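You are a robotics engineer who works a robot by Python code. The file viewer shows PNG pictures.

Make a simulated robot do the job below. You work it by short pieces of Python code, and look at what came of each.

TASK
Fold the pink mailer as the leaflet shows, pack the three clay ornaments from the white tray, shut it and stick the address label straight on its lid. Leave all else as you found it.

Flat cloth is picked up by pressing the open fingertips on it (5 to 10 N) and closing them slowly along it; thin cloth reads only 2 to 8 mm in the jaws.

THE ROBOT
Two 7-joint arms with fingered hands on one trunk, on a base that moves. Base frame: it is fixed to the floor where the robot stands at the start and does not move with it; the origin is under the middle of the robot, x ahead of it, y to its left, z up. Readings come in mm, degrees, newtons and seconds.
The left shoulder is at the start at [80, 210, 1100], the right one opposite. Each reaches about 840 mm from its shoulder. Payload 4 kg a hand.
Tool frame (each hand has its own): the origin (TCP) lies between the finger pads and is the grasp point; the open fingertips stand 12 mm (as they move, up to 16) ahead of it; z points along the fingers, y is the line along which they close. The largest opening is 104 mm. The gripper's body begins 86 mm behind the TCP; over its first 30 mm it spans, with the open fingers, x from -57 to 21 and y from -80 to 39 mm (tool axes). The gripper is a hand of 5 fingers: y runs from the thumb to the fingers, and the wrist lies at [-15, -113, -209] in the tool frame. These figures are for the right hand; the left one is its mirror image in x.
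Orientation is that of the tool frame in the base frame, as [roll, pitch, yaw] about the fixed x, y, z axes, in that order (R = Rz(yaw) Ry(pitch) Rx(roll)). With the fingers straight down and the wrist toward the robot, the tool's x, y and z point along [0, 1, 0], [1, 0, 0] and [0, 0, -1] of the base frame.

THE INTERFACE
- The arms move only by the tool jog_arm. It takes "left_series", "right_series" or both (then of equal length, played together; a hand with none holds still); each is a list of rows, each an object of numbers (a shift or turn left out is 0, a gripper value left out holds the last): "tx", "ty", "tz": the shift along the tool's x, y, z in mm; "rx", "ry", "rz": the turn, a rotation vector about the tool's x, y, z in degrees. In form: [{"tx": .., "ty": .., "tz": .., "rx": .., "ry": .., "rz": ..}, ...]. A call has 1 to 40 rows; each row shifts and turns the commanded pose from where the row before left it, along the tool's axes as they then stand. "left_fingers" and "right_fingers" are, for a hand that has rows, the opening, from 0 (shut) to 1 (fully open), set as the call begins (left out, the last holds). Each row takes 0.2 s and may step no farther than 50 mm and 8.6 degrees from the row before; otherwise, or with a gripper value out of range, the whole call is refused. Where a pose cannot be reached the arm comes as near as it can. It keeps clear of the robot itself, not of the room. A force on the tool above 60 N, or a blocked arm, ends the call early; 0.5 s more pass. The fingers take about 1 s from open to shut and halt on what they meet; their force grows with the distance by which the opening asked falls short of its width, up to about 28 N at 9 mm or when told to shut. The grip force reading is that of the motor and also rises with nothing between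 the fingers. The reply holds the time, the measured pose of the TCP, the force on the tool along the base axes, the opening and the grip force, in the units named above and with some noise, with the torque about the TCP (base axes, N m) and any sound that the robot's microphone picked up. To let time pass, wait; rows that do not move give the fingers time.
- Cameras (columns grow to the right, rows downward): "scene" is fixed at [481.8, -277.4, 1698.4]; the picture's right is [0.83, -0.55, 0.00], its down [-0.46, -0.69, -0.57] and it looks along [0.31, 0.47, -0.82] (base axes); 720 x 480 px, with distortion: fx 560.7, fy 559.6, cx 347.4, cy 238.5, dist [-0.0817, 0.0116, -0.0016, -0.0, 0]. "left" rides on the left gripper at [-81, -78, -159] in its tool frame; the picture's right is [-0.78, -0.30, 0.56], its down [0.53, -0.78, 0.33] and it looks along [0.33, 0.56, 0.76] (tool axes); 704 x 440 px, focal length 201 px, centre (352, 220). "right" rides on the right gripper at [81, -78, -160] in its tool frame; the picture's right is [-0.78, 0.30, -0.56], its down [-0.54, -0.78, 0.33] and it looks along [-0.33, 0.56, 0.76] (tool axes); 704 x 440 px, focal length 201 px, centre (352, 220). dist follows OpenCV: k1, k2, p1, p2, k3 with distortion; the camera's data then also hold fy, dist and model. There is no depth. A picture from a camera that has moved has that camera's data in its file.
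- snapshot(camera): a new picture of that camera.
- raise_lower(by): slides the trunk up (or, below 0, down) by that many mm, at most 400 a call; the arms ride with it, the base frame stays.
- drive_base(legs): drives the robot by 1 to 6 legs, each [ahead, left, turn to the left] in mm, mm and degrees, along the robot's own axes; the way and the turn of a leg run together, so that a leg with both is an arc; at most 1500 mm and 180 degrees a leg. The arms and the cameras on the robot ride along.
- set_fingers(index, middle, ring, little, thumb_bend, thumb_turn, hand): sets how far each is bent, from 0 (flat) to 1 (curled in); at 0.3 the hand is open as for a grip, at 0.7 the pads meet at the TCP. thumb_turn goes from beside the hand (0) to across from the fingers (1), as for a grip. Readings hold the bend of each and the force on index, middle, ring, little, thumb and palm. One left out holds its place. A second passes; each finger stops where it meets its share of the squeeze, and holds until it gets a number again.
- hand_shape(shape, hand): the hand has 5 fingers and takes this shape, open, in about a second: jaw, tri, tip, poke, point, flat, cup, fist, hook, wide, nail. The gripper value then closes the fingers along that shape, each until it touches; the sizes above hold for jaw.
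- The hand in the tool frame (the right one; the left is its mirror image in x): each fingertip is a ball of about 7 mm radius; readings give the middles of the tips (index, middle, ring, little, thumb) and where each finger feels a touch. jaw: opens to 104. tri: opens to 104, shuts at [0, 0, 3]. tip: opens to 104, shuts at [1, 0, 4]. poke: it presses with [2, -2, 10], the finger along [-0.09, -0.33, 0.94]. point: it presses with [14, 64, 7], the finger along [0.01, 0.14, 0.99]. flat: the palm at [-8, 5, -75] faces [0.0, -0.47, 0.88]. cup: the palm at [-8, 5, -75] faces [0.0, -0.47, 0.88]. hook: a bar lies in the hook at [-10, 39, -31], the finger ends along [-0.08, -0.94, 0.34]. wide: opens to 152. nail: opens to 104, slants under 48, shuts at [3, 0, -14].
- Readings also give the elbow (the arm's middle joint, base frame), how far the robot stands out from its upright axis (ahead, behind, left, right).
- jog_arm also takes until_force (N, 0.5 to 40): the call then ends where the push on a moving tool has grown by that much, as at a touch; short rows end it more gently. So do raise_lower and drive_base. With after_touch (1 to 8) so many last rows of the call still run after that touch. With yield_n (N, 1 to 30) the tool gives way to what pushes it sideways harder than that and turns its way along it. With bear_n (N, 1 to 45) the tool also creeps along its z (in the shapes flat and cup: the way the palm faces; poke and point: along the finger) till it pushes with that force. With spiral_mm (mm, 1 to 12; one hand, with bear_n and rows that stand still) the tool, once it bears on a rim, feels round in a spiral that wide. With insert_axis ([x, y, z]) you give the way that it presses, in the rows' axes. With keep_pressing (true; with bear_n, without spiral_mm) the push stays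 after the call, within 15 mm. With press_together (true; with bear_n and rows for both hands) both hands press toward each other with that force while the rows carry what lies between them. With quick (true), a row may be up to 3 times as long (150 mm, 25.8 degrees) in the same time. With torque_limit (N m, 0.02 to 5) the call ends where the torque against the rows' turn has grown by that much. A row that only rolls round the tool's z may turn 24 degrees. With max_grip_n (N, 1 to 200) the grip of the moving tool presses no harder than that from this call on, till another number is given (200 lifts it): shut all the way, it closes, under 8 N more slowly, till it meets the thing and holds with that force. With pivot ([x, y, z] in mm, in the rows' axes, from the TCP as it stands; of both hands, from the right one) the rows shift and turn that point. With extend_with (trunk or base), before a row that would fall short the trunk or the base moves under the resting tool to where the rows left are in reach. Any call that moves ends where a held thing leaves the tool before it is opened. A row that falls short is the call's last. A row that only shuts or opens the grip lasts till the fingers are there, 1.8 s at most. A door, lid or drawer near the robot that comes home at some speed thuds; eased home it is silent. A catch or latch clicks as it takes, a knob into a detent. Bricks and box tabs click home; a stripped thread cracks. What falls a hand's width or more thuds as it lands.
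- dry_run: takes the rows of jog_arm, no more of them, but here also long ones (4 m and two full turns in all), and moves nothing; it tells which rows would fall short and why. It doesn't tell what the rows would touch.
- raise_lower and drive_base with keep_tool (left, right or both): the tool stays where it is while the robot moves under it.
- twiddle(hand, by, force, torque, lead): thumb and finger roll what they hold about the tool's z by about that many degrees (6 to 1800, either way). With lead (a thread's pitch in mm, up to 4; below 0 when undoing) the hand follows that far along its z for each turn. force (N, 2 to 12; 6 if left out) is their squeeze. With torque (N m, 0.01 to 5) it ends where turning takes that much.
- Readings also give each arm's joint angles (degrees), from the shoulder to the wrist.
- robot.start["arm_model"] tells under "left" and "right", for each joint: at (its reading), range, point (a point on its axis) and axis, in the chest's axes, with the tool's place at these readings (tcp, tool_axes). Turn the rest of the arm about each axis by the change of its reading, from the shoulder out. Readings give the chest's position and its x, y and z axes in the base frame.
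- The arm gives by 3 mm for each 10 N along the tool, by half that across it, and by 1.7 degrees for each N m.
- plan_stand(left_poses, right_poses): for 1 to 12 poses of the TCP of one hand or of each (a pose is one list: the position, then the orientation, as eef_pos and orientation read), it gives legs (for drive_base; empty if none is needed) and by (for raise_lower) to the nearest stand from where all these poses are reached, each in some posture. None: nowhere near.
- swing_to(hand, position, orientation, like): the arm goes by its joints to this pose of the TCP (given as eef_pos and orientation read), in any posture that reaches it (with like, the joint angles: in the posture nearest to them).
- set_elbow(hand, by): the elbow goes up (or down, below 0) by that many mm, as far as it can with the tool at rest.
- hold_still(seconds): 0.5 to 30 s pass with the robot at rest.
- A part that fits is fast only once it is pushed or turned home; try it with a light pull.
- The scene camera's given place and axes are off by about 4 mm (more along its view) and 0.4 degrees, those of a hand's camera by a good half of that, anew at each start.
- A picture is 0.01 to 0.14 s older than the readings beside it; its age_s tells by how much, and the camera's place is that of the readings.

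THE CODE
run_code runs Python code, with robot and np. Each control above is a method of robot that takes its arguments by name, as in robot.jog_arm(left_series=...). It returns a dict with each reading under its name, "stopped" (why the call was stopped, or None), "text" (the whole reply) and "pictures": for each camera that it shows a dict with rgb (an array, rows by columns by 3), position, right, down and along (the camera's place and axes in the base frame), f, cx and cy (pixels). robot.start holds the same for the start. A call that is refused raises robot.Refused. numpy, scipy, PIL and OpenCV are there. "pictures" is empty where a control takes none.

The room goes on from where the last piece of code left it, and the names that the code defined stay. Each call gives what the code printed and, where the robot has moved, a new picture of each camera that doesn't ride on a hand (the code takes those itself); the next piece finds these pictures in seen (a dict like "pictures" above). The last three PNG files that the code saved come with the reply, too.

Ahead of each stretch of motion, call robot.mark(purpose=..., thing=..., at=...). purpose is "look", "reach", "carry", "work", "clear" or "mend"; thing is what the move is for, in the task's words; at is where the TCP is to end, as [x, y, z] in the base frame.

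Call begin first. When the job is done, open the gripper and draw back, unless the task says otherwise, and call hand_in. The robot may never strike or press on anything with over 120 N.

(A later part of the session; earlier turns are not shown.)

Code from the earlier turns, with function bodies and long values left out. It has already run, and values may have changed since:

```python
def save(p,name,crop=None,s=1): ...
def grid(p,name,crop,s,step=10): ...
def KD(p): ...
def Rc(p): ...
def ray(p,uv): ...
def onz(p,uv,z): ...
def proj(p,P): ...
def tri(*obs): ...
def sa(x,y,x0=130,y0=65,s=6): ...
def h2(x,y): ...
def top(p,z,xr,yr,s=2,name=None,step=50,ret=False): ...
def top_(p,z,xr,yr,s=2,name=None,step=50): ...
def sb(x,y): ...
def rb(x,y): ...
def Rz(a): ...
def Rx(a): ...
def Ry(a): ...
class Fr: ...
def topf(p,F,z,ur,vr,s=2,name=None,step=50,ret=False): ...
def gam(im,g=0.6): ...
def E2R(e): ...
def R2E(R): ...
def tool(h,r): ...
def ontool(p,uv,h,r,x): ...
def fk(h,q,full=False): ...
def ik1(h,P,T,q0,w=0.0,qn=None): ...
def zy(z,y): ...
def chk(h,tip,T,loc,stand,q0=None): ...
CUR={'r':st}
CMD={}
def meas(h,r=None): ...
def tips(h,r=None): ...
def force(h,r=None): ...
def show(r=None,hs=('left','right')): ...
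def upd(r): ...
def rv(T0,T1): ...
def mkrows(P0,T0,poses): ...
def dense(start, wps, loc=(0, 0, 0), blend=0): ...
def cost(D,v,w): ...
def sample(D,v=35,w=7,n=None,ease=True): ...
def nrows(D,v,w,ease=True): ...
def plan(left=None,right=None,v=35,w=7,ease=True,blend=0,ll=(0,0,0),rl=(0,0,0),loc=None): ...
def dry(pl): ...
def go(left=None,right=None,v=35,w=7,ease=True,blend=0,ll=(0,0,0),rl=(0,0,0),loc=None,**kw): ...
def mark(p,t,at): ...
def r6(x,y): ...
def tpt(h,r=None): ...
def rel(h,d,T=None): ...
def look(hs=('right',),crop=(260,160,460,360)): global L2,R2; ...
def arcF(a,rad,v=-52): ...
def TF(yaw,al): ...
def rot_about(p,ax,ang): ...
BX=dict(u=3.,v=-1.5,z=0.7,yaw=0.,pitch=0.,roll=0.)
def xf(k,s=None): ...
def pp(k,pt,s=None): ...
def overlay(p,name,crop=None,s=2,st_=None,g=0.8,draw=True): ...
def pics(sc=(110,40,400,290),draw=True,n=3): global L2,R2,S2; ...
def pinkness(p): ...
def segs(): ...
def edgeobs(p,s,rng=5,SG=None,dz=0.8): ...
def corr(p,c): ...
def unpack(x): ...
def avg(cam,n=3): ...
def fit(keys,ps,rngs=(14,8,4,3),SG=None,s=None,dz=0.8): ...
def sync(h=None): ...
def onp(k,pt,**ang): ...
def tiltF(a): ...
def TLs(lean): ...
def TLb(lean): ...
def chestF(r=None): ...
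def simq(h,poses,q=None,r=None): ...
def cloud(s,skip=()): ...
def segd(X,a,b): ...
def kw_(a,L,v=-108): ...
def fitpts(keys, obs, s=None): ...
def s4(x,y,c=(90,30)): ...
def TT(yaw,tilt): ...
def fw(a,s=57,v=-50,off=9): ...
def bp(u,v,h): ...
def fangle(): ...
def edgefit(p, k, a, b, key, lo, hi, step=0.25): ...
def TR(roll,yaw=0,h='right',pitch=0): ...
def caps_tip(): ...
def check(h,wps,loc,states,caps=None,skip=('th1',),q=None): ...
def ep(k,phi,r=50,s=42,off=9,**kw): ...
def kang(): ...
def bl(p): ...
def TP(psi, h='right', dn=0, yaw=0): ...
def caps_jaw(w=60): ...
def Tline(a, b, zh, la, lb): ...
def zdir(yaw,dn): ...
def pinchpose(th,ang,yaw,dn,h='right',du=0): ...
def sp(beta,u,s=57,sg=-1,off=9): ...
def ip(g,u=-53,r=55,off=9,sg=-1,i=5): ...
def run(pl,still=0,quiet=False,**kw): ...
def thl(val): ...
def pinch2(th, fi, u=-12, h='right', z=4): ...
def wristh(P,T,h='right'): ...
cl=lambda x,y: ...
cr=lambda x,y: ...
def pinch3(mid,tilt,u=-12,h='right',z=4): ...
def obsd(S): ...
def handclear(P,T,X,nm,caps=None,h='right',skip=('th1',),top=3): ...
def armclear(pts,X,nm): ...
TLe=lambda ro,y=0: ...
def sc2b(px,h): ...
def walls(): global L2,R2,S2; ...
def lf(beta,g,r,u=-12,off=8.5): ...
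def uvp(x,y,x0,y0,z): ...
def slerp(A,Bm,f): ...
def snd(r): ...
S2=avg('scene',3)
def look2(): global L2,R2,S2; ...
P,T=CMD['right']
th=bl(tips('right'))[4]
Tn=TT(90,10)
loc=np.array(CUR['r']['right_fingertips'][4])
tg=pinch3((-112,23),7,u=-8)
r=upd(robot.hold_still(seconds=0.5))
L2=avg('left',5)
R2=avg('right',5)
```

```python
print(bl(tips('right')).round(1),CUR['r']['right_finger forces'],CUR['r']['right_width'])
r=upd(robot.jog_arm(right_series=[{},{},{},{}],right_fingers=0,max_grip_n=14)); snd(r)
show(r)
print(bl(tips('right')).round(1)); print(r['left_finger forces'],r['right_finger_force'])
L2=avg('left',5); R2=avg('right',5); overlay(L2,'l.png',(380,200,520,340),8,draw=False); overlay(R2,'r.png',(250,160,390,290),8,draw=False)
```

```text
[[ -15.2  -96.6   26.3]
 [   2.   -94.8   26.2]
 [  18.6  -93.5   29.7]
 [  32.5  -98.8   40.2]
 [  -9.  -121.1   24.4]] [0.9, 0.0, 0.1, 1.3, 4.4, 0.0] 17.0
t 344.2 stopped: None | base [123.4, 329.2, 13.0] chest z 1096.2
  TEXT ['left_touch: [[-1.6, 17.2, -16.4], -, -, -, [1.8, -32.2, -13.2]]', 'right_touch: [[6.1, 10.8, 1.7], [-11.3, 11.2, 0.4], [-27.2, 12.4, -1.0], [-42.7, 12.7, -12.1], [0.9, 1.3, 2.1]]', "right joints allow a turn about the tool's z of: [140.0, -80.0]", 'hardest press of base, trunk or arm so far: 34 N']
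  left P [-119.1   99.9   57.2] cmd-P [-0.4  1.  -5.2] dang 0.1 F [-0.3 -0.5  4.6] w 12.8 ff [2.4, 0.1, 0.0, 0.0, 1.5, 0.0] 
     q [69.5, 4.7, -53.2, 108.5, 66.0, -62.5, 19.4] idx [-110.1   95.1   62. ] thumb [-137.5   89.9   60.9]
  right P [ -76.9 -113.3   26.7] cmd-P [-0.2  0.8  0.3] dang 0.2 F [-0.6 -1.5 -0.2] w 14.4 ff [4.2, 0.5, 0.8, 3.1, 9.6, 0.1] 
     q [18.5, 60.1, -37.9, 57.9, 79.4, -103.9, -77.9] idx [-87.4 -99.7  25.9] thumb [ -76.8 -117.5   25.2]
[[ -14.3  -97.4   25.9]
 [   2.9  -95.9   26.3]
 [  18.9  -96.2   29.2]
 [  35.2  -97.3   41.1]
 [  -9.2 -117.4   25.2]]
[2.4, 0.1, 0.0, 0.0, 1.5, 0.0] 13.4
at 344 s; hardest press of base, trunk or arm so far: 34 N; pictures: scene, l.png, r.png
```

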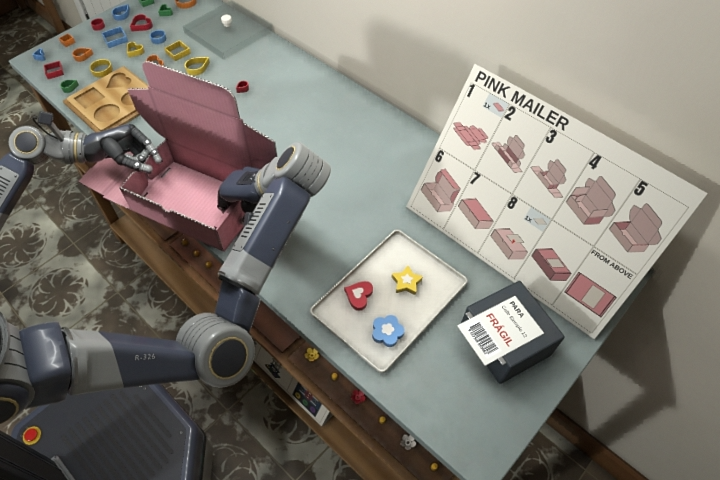

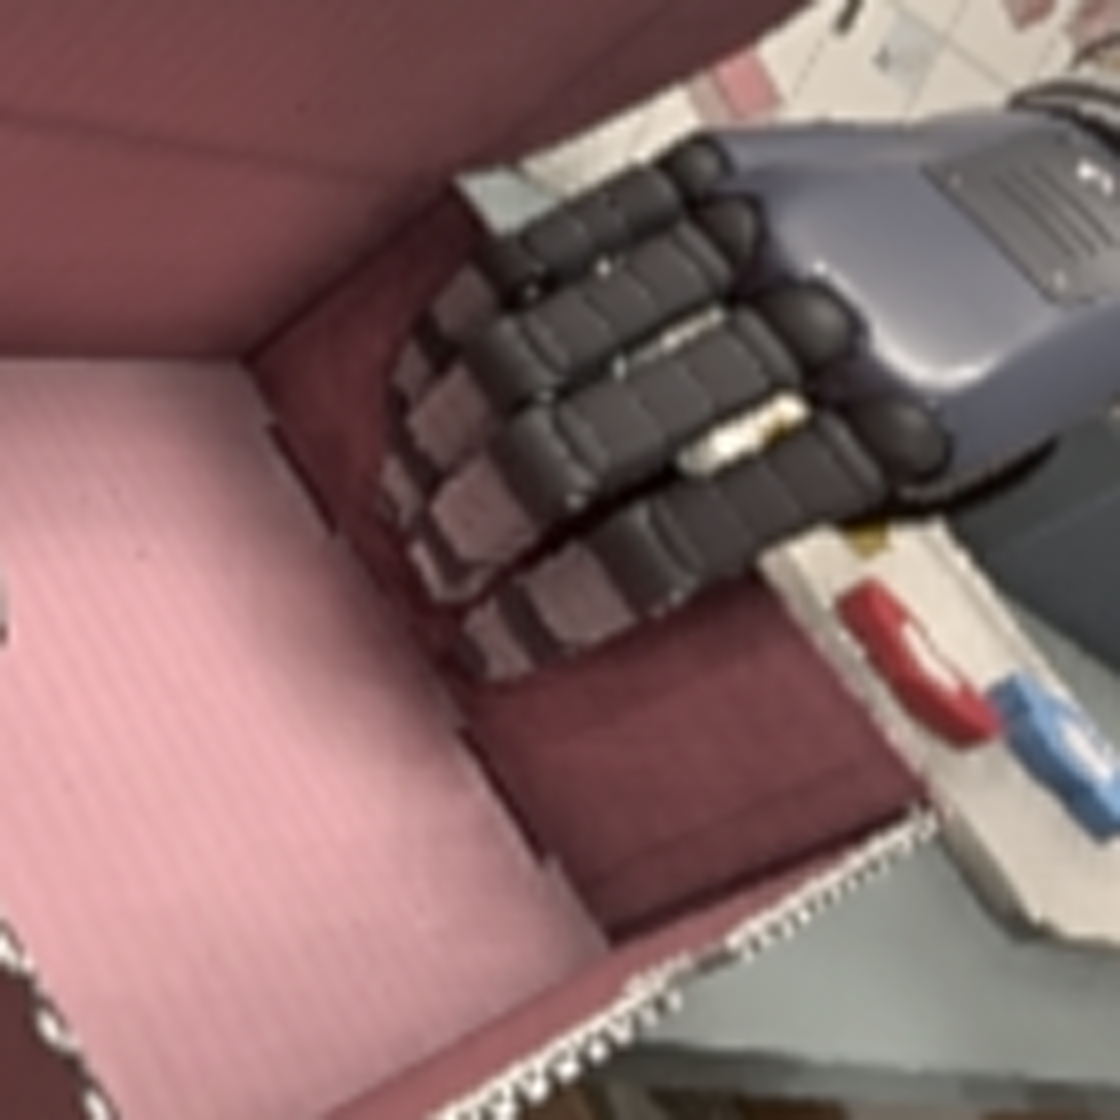

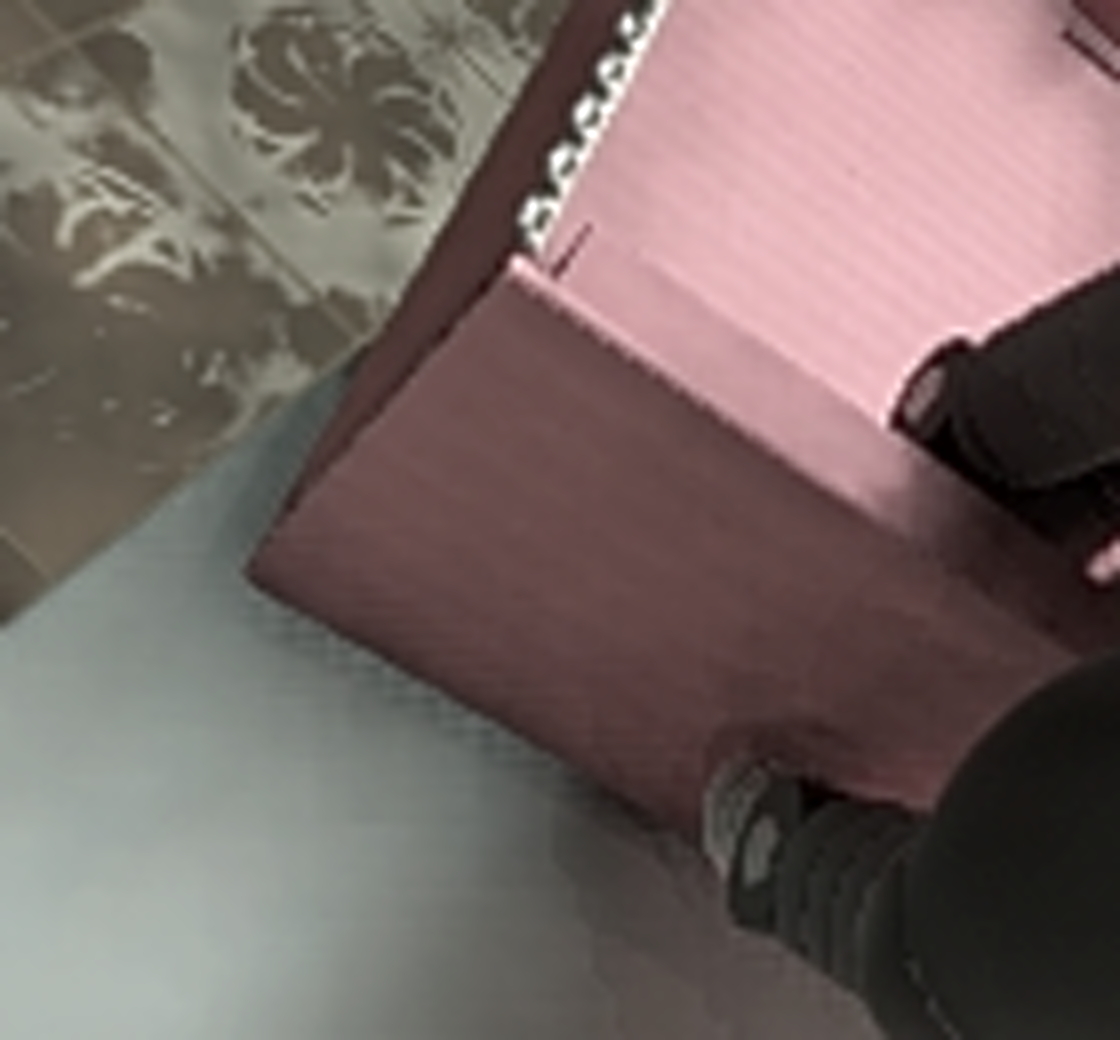

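```python
La,Ra=L2,R2
P,T=CMD['right']; loc=np.array(CUR['r']['right_fingertips'][4]); c=P+T@loc
r=go(right=[(c+[0,0,-5],Rz(BX['yaw'])@Rx(-4)@Rz(-BX['yaw'])@T)],loc=loc,v=6,w=2,still=3); snd(r)
print(bl(tips('right')).round(1)); print(r['left_finger forces'],r['right_finger_force'])
L2=avg('left',5); R2=avg('right',5); overlay(L2,'l.png',(380,200,520,340),8,draw=False); overlay(R2,'r.png',(250,160,390,290),8,draw=False)
```

```text
t 345.6 stopped: None | base [123.4, 329.1, 13.0] chest z 1096.7
  TEXT ['left_touch: [[-0.5, 17.1, -16.6], -, -, -, [2.1, -32.1, -13.1]]', 'right_touch: [[6.0, 10.8, 2.3], [-11.1, 10.6, 2.3], [-26.1, 10.7, 0.6], [-43.4, 12.4, -13.2], [0.6, 0.7, 1.6]]', "right joints allow a turn about the tool's z of: [150.0, -90.0]", 'hardest press of base, trunk or arm so far: 34 N']
  right P [ -76.2 -113.8   26.4] cmd-P [-0.9  1.5 -4.7] dang 0.4 F [-0.4 -2.6  5.6] w 13.4 ff [4.2, 1.3, 1.5, 1.7, 10.2, 0.0] 
     q [18.0, 60.6, -39.5, 59.4, 77.0, -103.6, -76.5] idx [ -87.2 -100.8   23.8] thumb [ -75.  -117.8   24.2]
[[ -14.5  -98.4   23.8]
 [   3.3  -96.7   24.8]
 [  19.1  -96.8   27. ]
 [  35.5  -97.2   40.6]
 [  -7.4 -118.2   24.2]]
[2.4, 0.3, 0.0, 0.1, 1.6, 0.0] 14.1
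at 346 s; hardest press of base, trunk or arm so far: 34 N; pictures: scene, l.png, r.png
```

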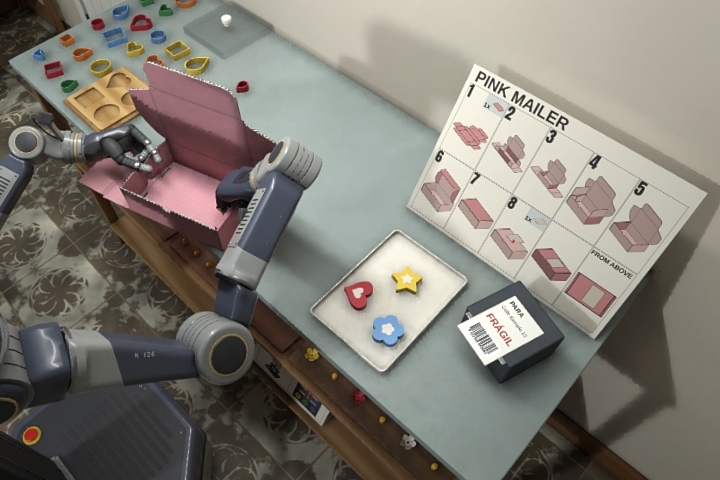

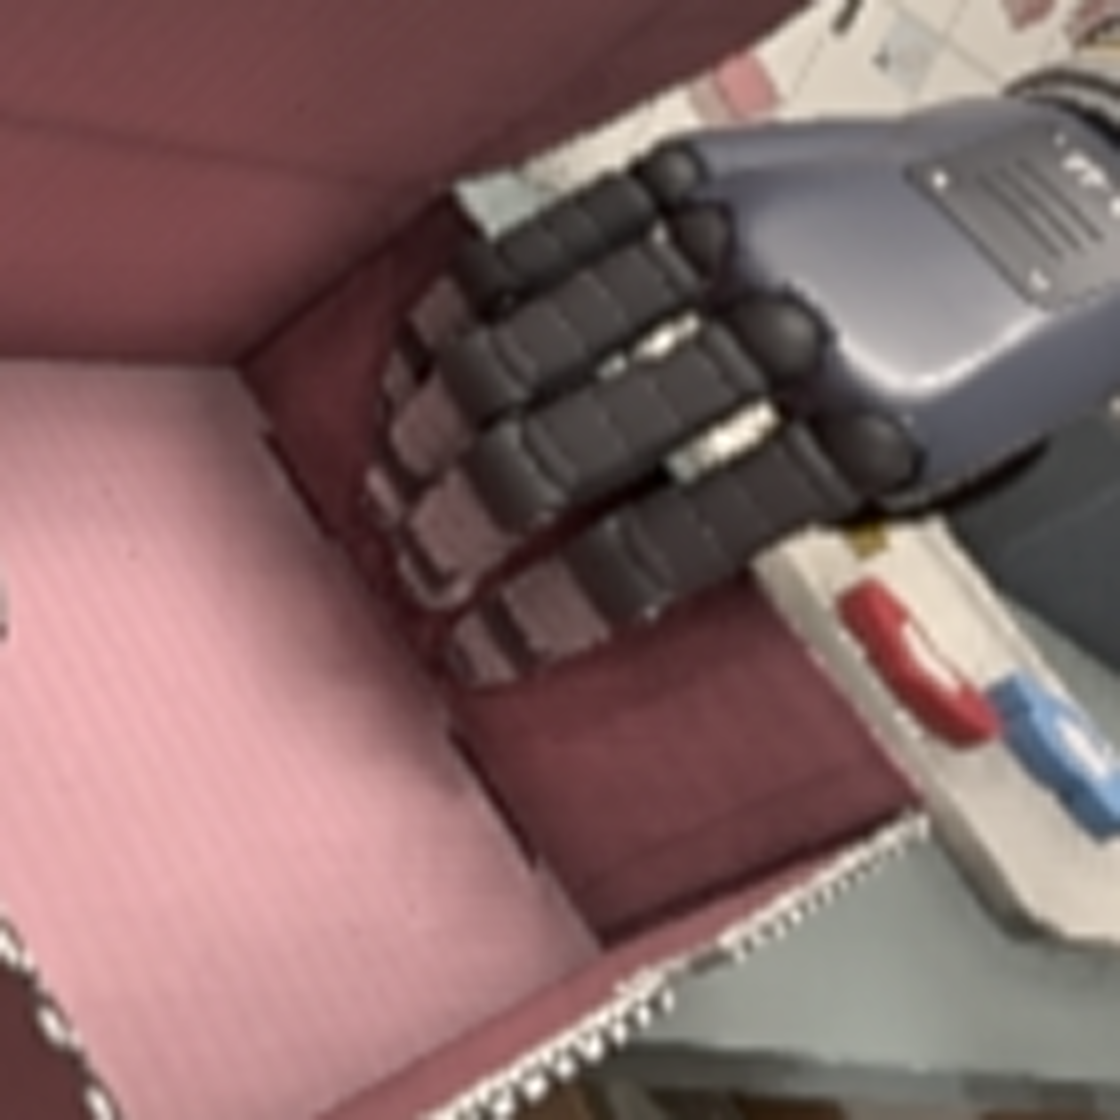

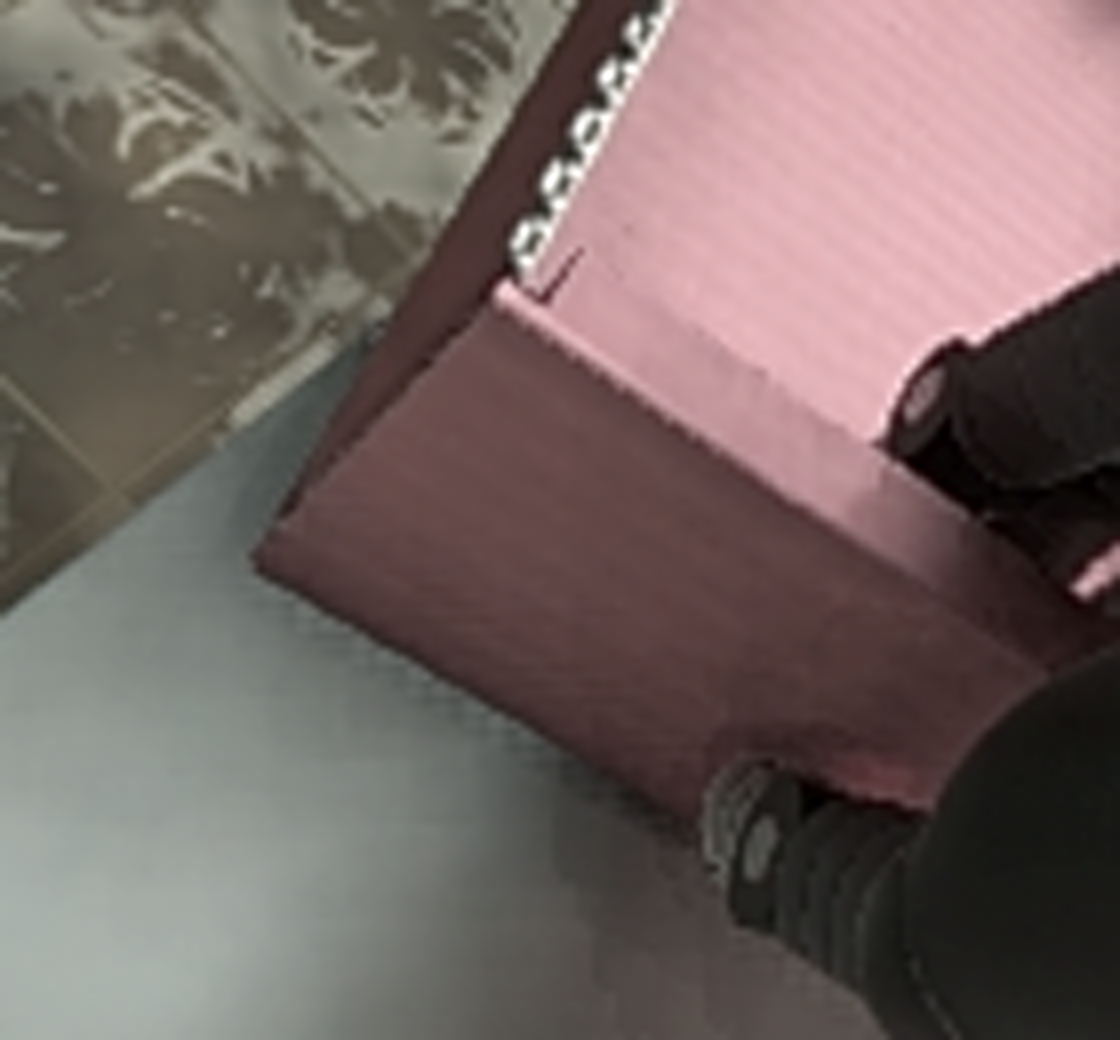

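```python
P,T=CMD['right']
r=go(right=[(P+Rz(BX['yaw'])@[0,-1,3.5],T)],v=6,still=1,max_grip_n=3,quiet=True); snd(r); print(r['right_finger forces'],r['right_width'],force('right'))
P,T=CMD['right']
r=go(right=[(P+Rz(BX['yaw'])@[0,3,0],T)],v=3,still=3,right_fingers=0.2); snd(r)
print(bl(tips('right')).round(1)); print(r['left_finger forces'],r['right_finger_force'])
L2=avg('left',7); R2=avg('right',7); overlay(L2,'l.png',(380,200,520,340),8,draw=False); overlay(R2,'r.png',(250,160,390,290),8,draw=False)
```

```text
[0.2, 0.0, 0.6, 1.0, 2.1, 0.1] 13.5 [ 0.6 -1.1  1.6]
t 347.5 stopped: None | base [123.4, 329.2, 13.0] chest z 1096.7
  TEXT ['left_touch: [[0.1, 16.3, -16.7], [10.4, -5.4, -18.6], -, -, [2.0, -31.4, -12.8]]', 'right_touch: [[5.9, 12.7, 4.7], [-11.0, 11.5, 4.0], [-28.6, 12.3, 0.6], -, -]', "right joints allow a turn about the tool's z of: [150.0, -90.0]", 'hardest press of base, trunk or arm so far: 34 N']
  right P [ -78.9 -110.2   26.6] cmd-P [ 1.2 -0.3 -1.4] dang 0.3 F [-1.2  1.3 -0.3] w 21.9 ff [0.6, 0.5, 0.4, 0.0, 0.0, 0.0] 
     q [17.8, 60.6, -39.4, 59.6, 77.0, -103.6, -76.0] idx [-89.2 -94.   22.9] thumb [ -73.4 -128.1   22.8]
[[ -14.5  -91.4   22.9]
 [   2.   -91.3   23.7]
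 [  19.3  -91.9   27.7]
 [  33.5  -90.5   39.3]
 [  -8.8 -128.5   22.8]]
[2.7, 0.3, 0.0, 0.0, 1.3, 0.0] 0.0
at 348 s; hardest press of base, trunk or arm so far: 34 N; pictures: scene, l.png, r.png
```

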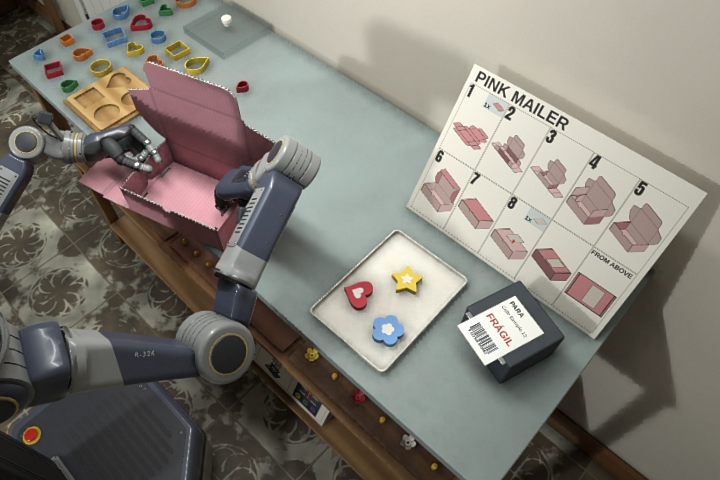

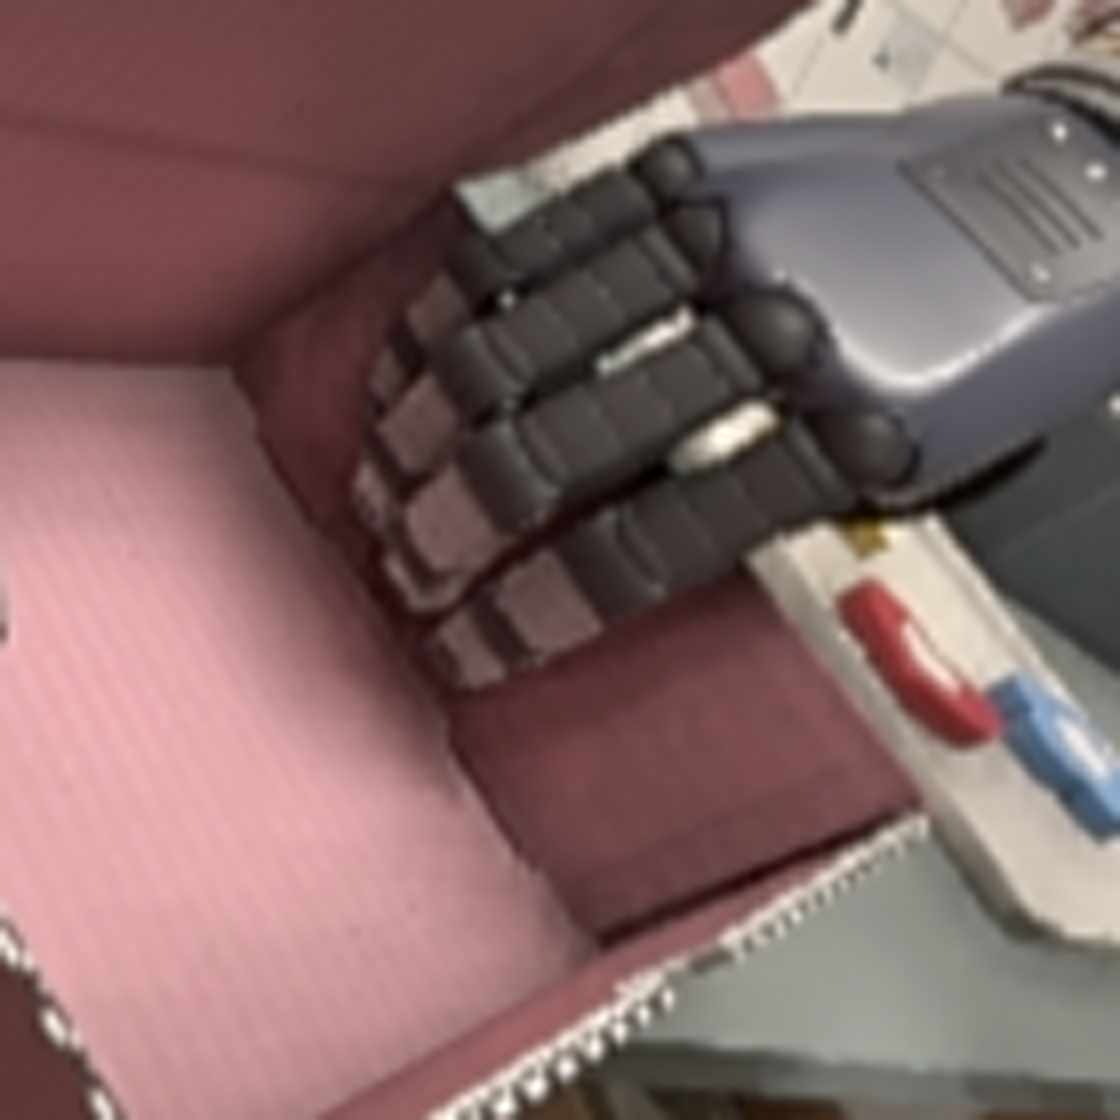

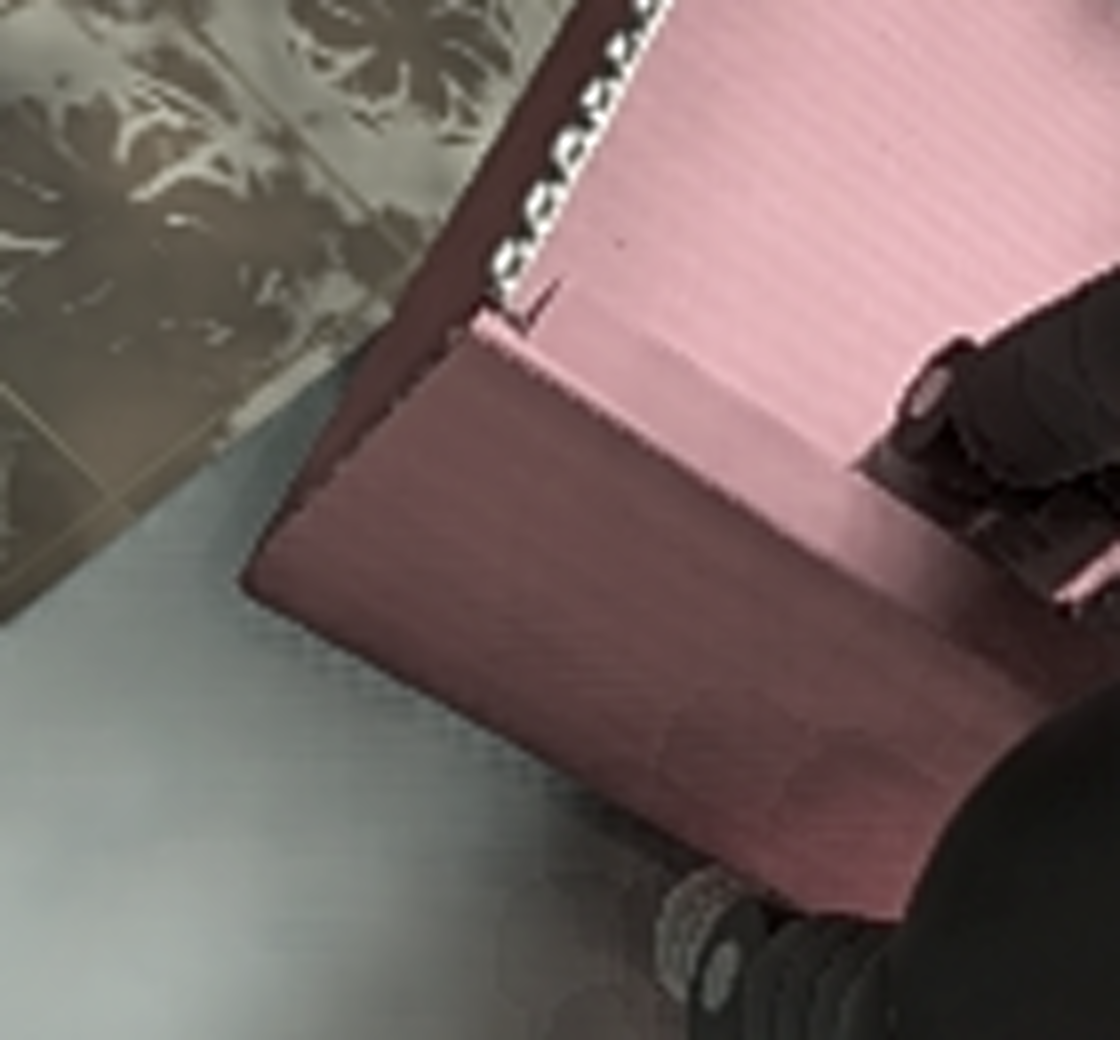

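```python
sync('right'); P,T=CMD['right']
r=run({'right':[(P+Rz(BX['yaw'])@[0,0.5,2],T)]*4},right_fingers=0,max_grip_n=200,quiet=True); snd(r); print(r['stopped'],r['right_finger forces'],r['right_width'],force('right'))
print(bl(tips('right')).round(1))
La=avg('left',5); Ra=avg('right',5)
P,T=CMD['right']; loc=np.array(CUR['r']['right_fingertips'][4]); c=P+T@loc
r=go(right=[(c+[0,0,-11],Rz(BX['yaw'])@Rx(-3)@Rz(-BX['yaw'])@T)],loc=loc,v=5,w=2,still=3); snd(r)
print(bl(tips('right')).round(1)); print(r['left_finger forces'],r['right_finger_force'])
L2=avg('left',7); R2=avg('right',7); overlay(La,'a.png',(380,200,520,340),8,draw=False); overlay(L2,'l.png',(380,200,520,340),8,draw=False); overlay(R2,'r.png',(250,160,390,290),8,draw=False)
```

```text
None [1.1, 0.2, 0.1, 0.3, 3.4, 0.1] 12.9 [-0.4 -1.6  0.3]
[[ -15.8  -94.1   24.8]
 [   2.2  -92.4   23.9]
 [  19.5  -93.    27.9]
 [  33.7  -94.4   39. ]
 [  -8.8 -119.5   23.4]]
t 350.4 stopped: None | base [123.4, 329.1, 13.0] chest z 1097.6
  TEXT ['left_touch: [[-1.2, 17.2, -17.4], -, -, -, [2.6, -31.6, -13.9]]', 'right_touch: [[4.9, 10.3, 2.8], [-10.6, 9.7, 2.7], [-26.5, 9.2, 0.1], [-42.8, 9.4, -12.3], [0.9, -0.2, 0.8]]', "right joints allow a turn about the tool's z of: [150.0, -90.0]", 'hardest press of base, trunk or arm so far: 34 N']
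  right P [ -79.4 -111.6   24.4] cmd-P [ 0.3  2.1 -7.3] dang 0.9 F [-3.8 -5.4 17. ] w 11.2 ff [13.5, 5.8, 2.9, 1.5, 28.8, 0.0] 
     q [17.5, 60.7, -40.4, 60.7, 75.3, -103.3, -75.5] idx [ -88.4 -100.    21.2] thumb [ -79.5 -115.5   23. ]
[[ -15.4  -97.4   21.2]
 [   0.2  -97.3   21.8]
 [  17.1  -96.4   24.9]
 [  33.2  -96.1   37.2]
 [ -11.1 -114.7   23. ]]
[1.8, 0.1, 0.1, 0.0, 1.9, 0.0] 27.5
at 350 s; hardest press of base, trunk or arm so far: 34 N; pictures: scene, a.png, l.png, r.png
```

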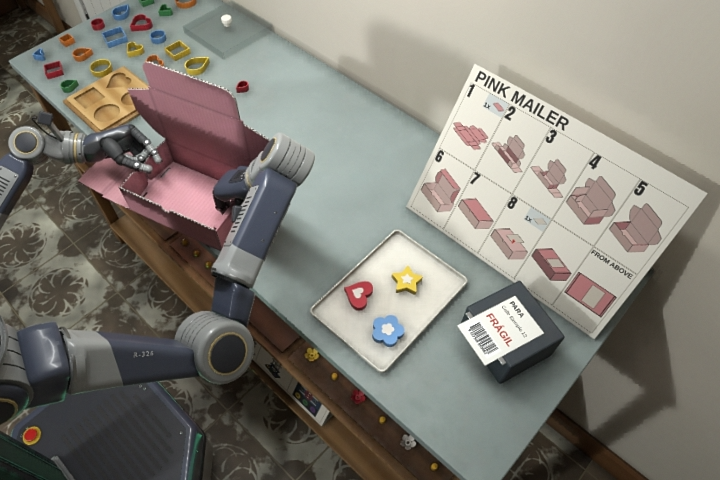

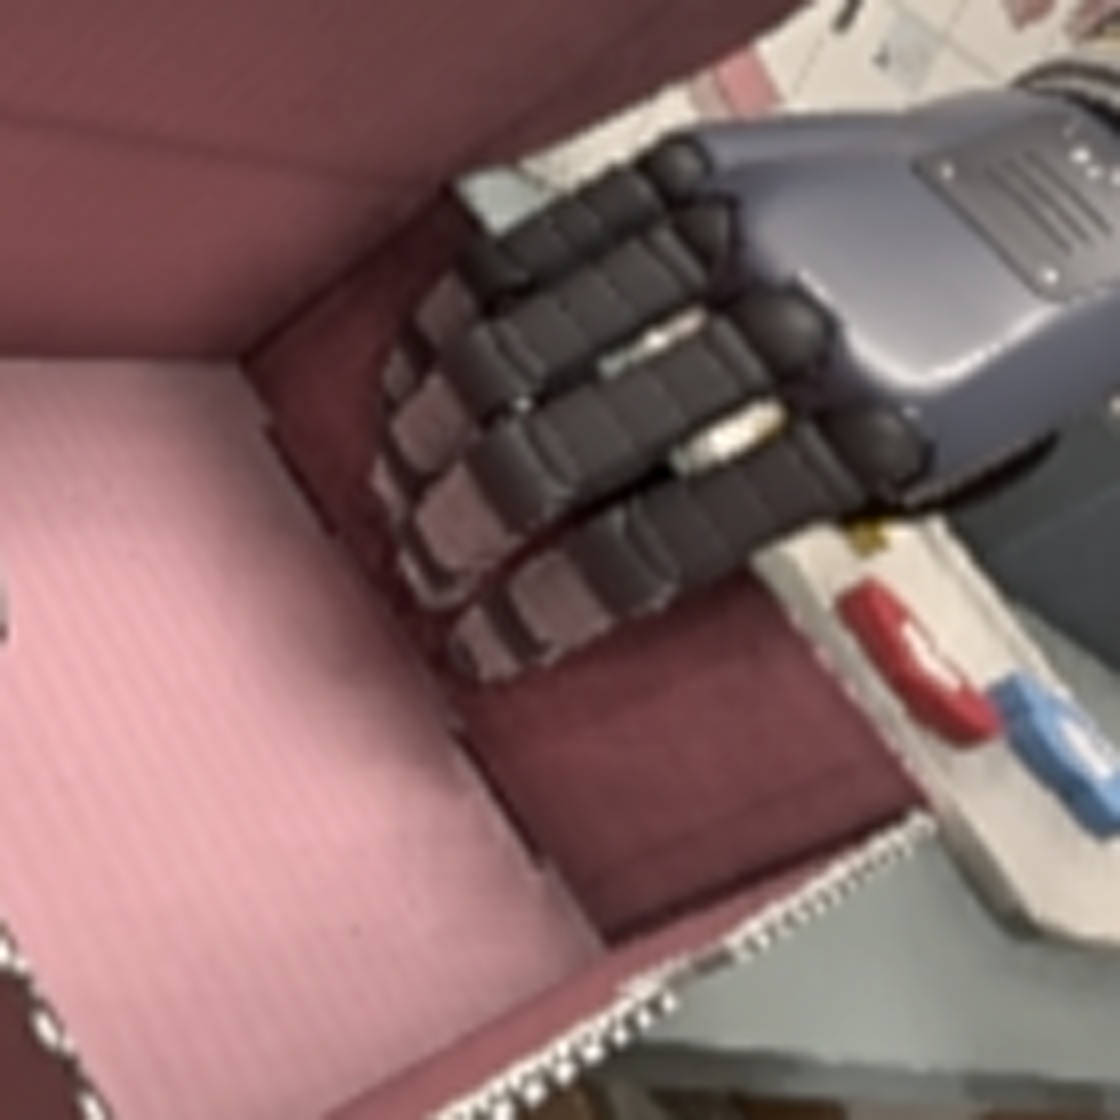

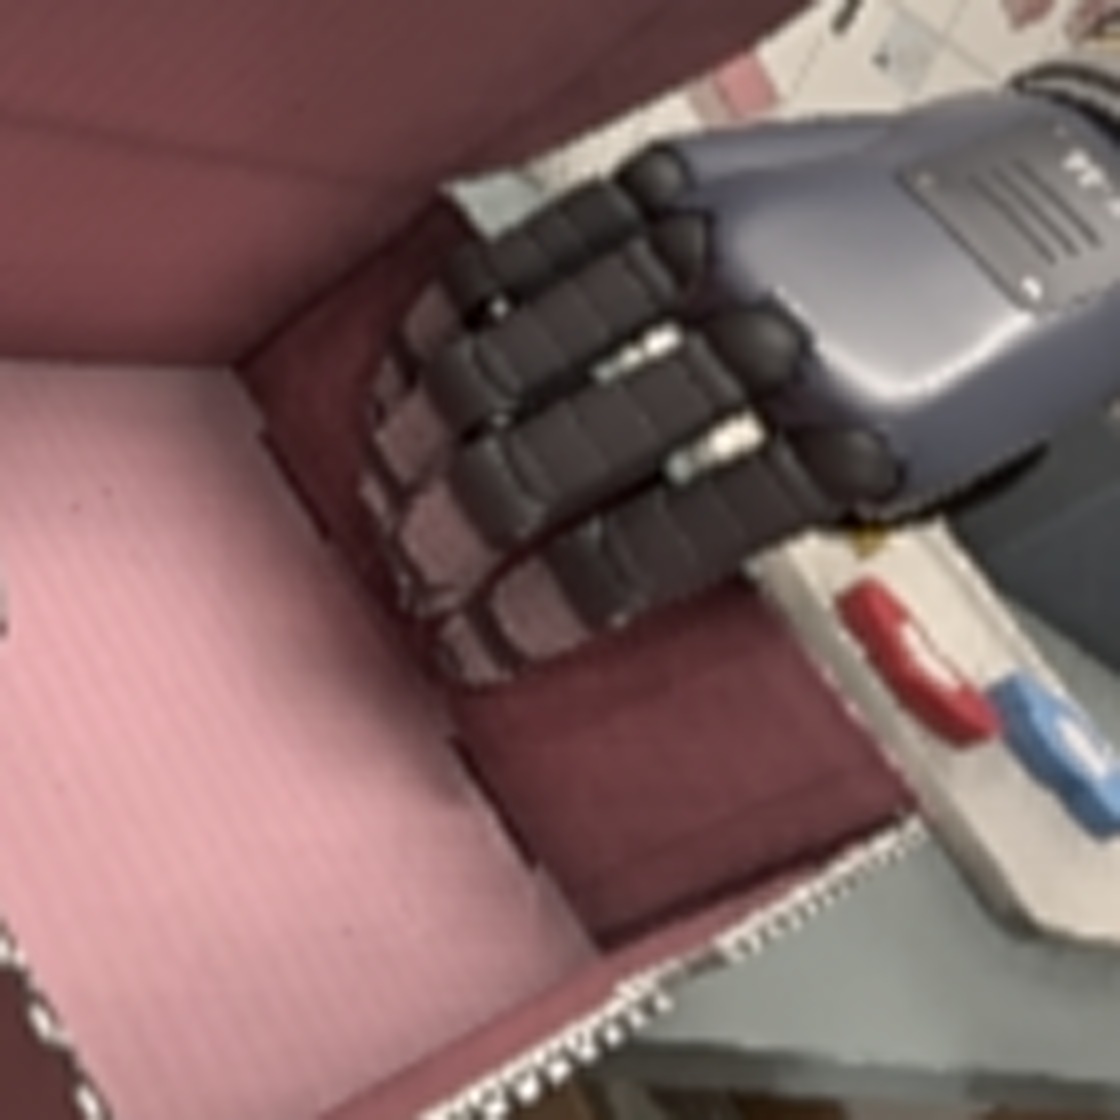

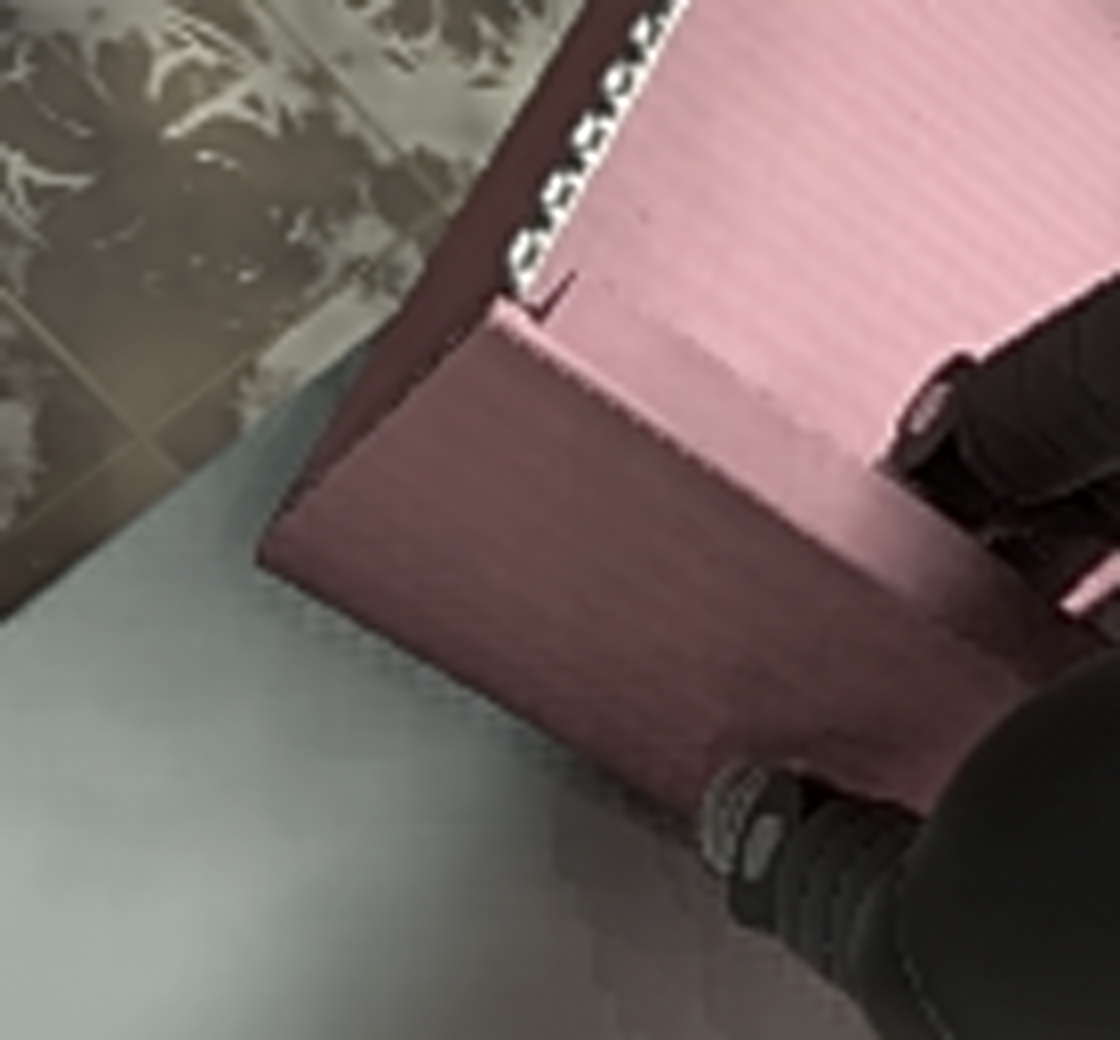

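```python
P,T=CMD['right']
r=go(right=[(P+Rz(BX['yaw'])@[0,-2,6],T)],v=5,still=1,quiet=True); snd(r); print(r['right_finger forces'],r['right_width'],force('right'))
P,T=CMD['right']
r=go(right=[(P+Rz(BX['yaw'])@[0,3,0],T)],v=3,still=3,right_fingers=0.22); snd(r)
print(bl(tips('right')).round(1)); print(r['left_finger forces'],r['right_finger_force'])
L2=avg('left',7); R2=avg('right',7); overlay(L2,'l.png',(380,200,520,340),8,draw=False); overlay(R2,'r.png',(250,160,390,290),8,draw=False)
```

```text
[13.8, 6.1, 3.1, 1.6, 25.5, 0.1] 11.0 [-1.5 -1.8  7.5]
t 352.1 stopped: None | base [123.4, 329.2, 13.0] chest z 1098.7
  TEXT ['left_touch: [[-1.6, 17.9, -16.9], -, -, -, [1.6, -31.5, -14.1]]', 'right_touch: [[5.3, 14.1, 4.0], -, [-27.9, 14.2, 1.4], -, -]', "right joints allow a turn about the tool's z of: [140.0, -90.0]", 'hardest press of base, trunk or arm so far: 34 N']
  right P [ -80.7 -110.    23.1] cmd-P [1.3 1.4 0. ] dang 0.4 F [0.3 1.  0.3] w 24.0 ff [0.2, 0.3, 0.3, 0.1, 0.0, 0.0] 
     q [17.4, 60.4, -40.5, 61.4, 75.0, -103.3, -74.6] idx [-91.6 -90.3  19.4] thumb [ -78.2 -120.    22.9]
[[ -15.8  -87.2   19.4]
 [   0.3  -88.2   20.1]
 [  17.6  -89.7   23. ]
 [  31.   -89.2   35.8]
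 [ -11.2 -119.4   22.9]]
[2.6, 0.2, 0.0, 0.0, 1.1, 0.0] 0.0
at 352 s; hardest press of base, trunk or arm so far: 34 N; pictures: scene, l.png, r.png
```

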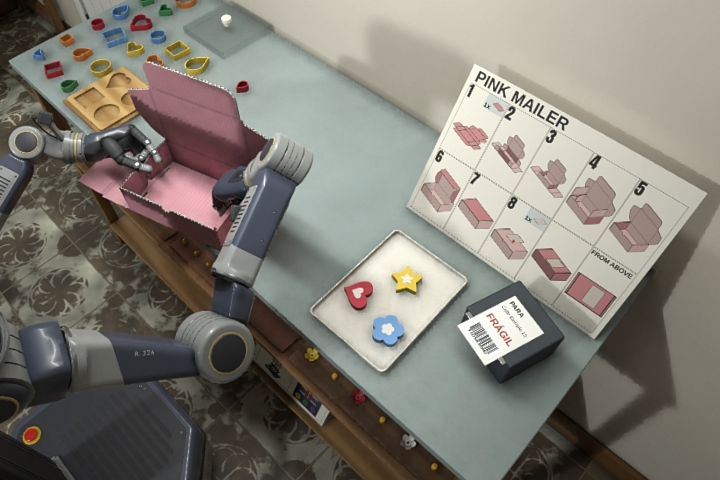

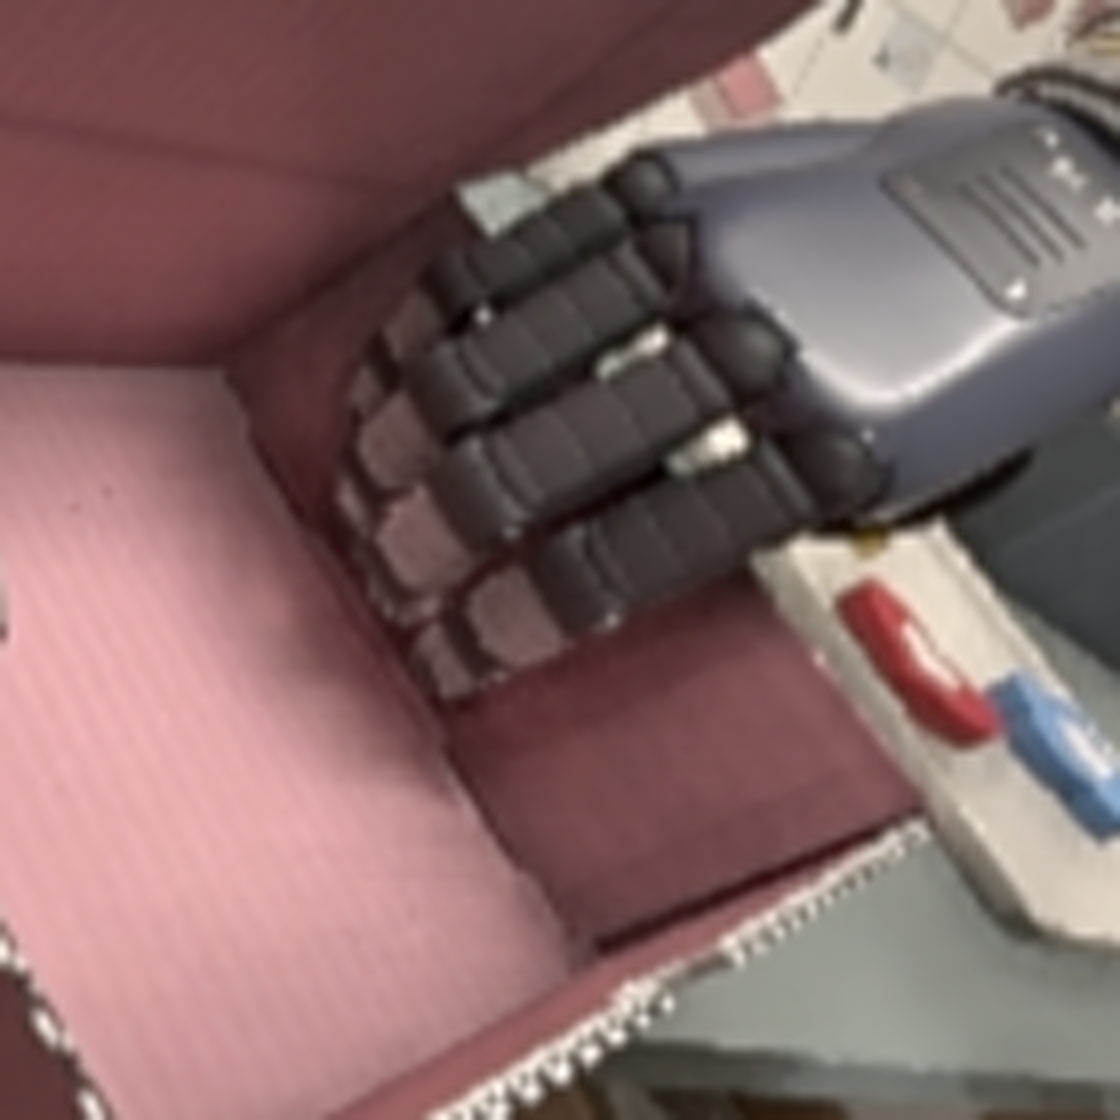

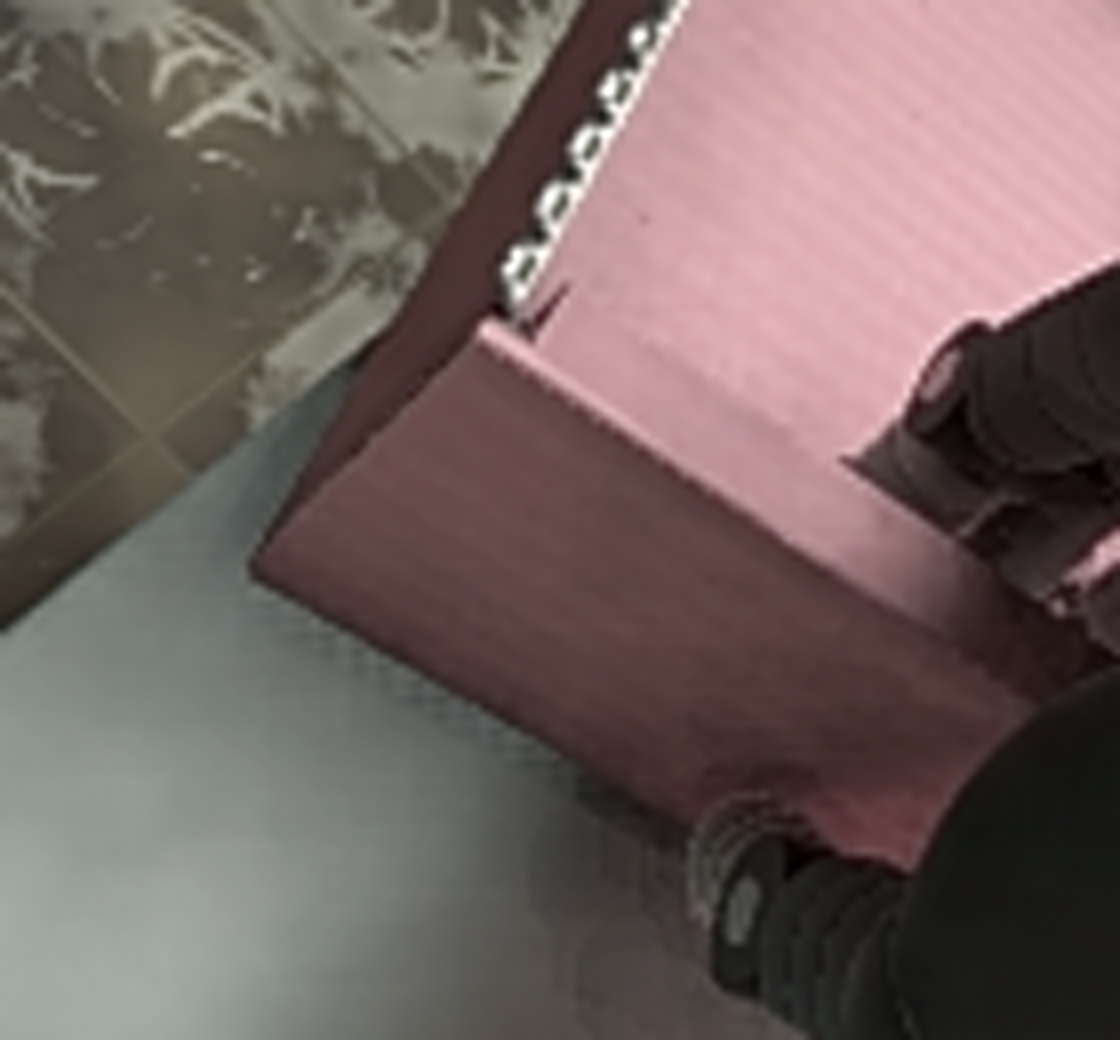

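```python
S2=avg('scene',5)
t=dict(BX); t.update(oR=90,F=89.5,K=90)
obs=[(R2,uvp(x,y,250,160,8),k,pt) for x,y,k,pt in [(250,573,'oR',(-73,-113,-1)),(482,323,'oR',(-73,-183,0)),(690,830,'oR',((-73,-113,-1),(73,-113,-1))),(870,560,'oR',((-73,-183,-1),(73,-183,-1)))]]
obs+=[(L2,uvp(x,y,380,200,8),k,pt) for x,y,k,pt in [(20,363,'floor',((70.5,-100,1),(70.5,100,1))),(200,366,'floor',((70.5,-100,1),(70.5,100,1)))]]
fit(['u','v','yaw','K'],[S2,R2,L2],(4,3),s=t)
overlay(R2,'r.png',(240,100,480,340),5,st_=t); overlay(S2,'s.png',(60,40,340,280),4,g=1,st_=t); overlay(L2,'l.png',(280,150,560,400),4,st_=t)
t2=dict(t); fitpts(['u','v','oR'],obs,s=t2)
```

```text
fit {'u': -101.4, 'v': -4.8, 'yaw': 17.1, 'K': 88.2} [8, 6, 10] rms 0.63
fitpts {'u': -104.0, 'v': 0.8, 'oR': 90.8} res [-1.   0.2  1.4 -0.8  0.8 -1.5  0.   0.3]
at 352 s; hardest press of base, trunk or arm so far: 34 N; pictures: r.png, s.png, l.png
```

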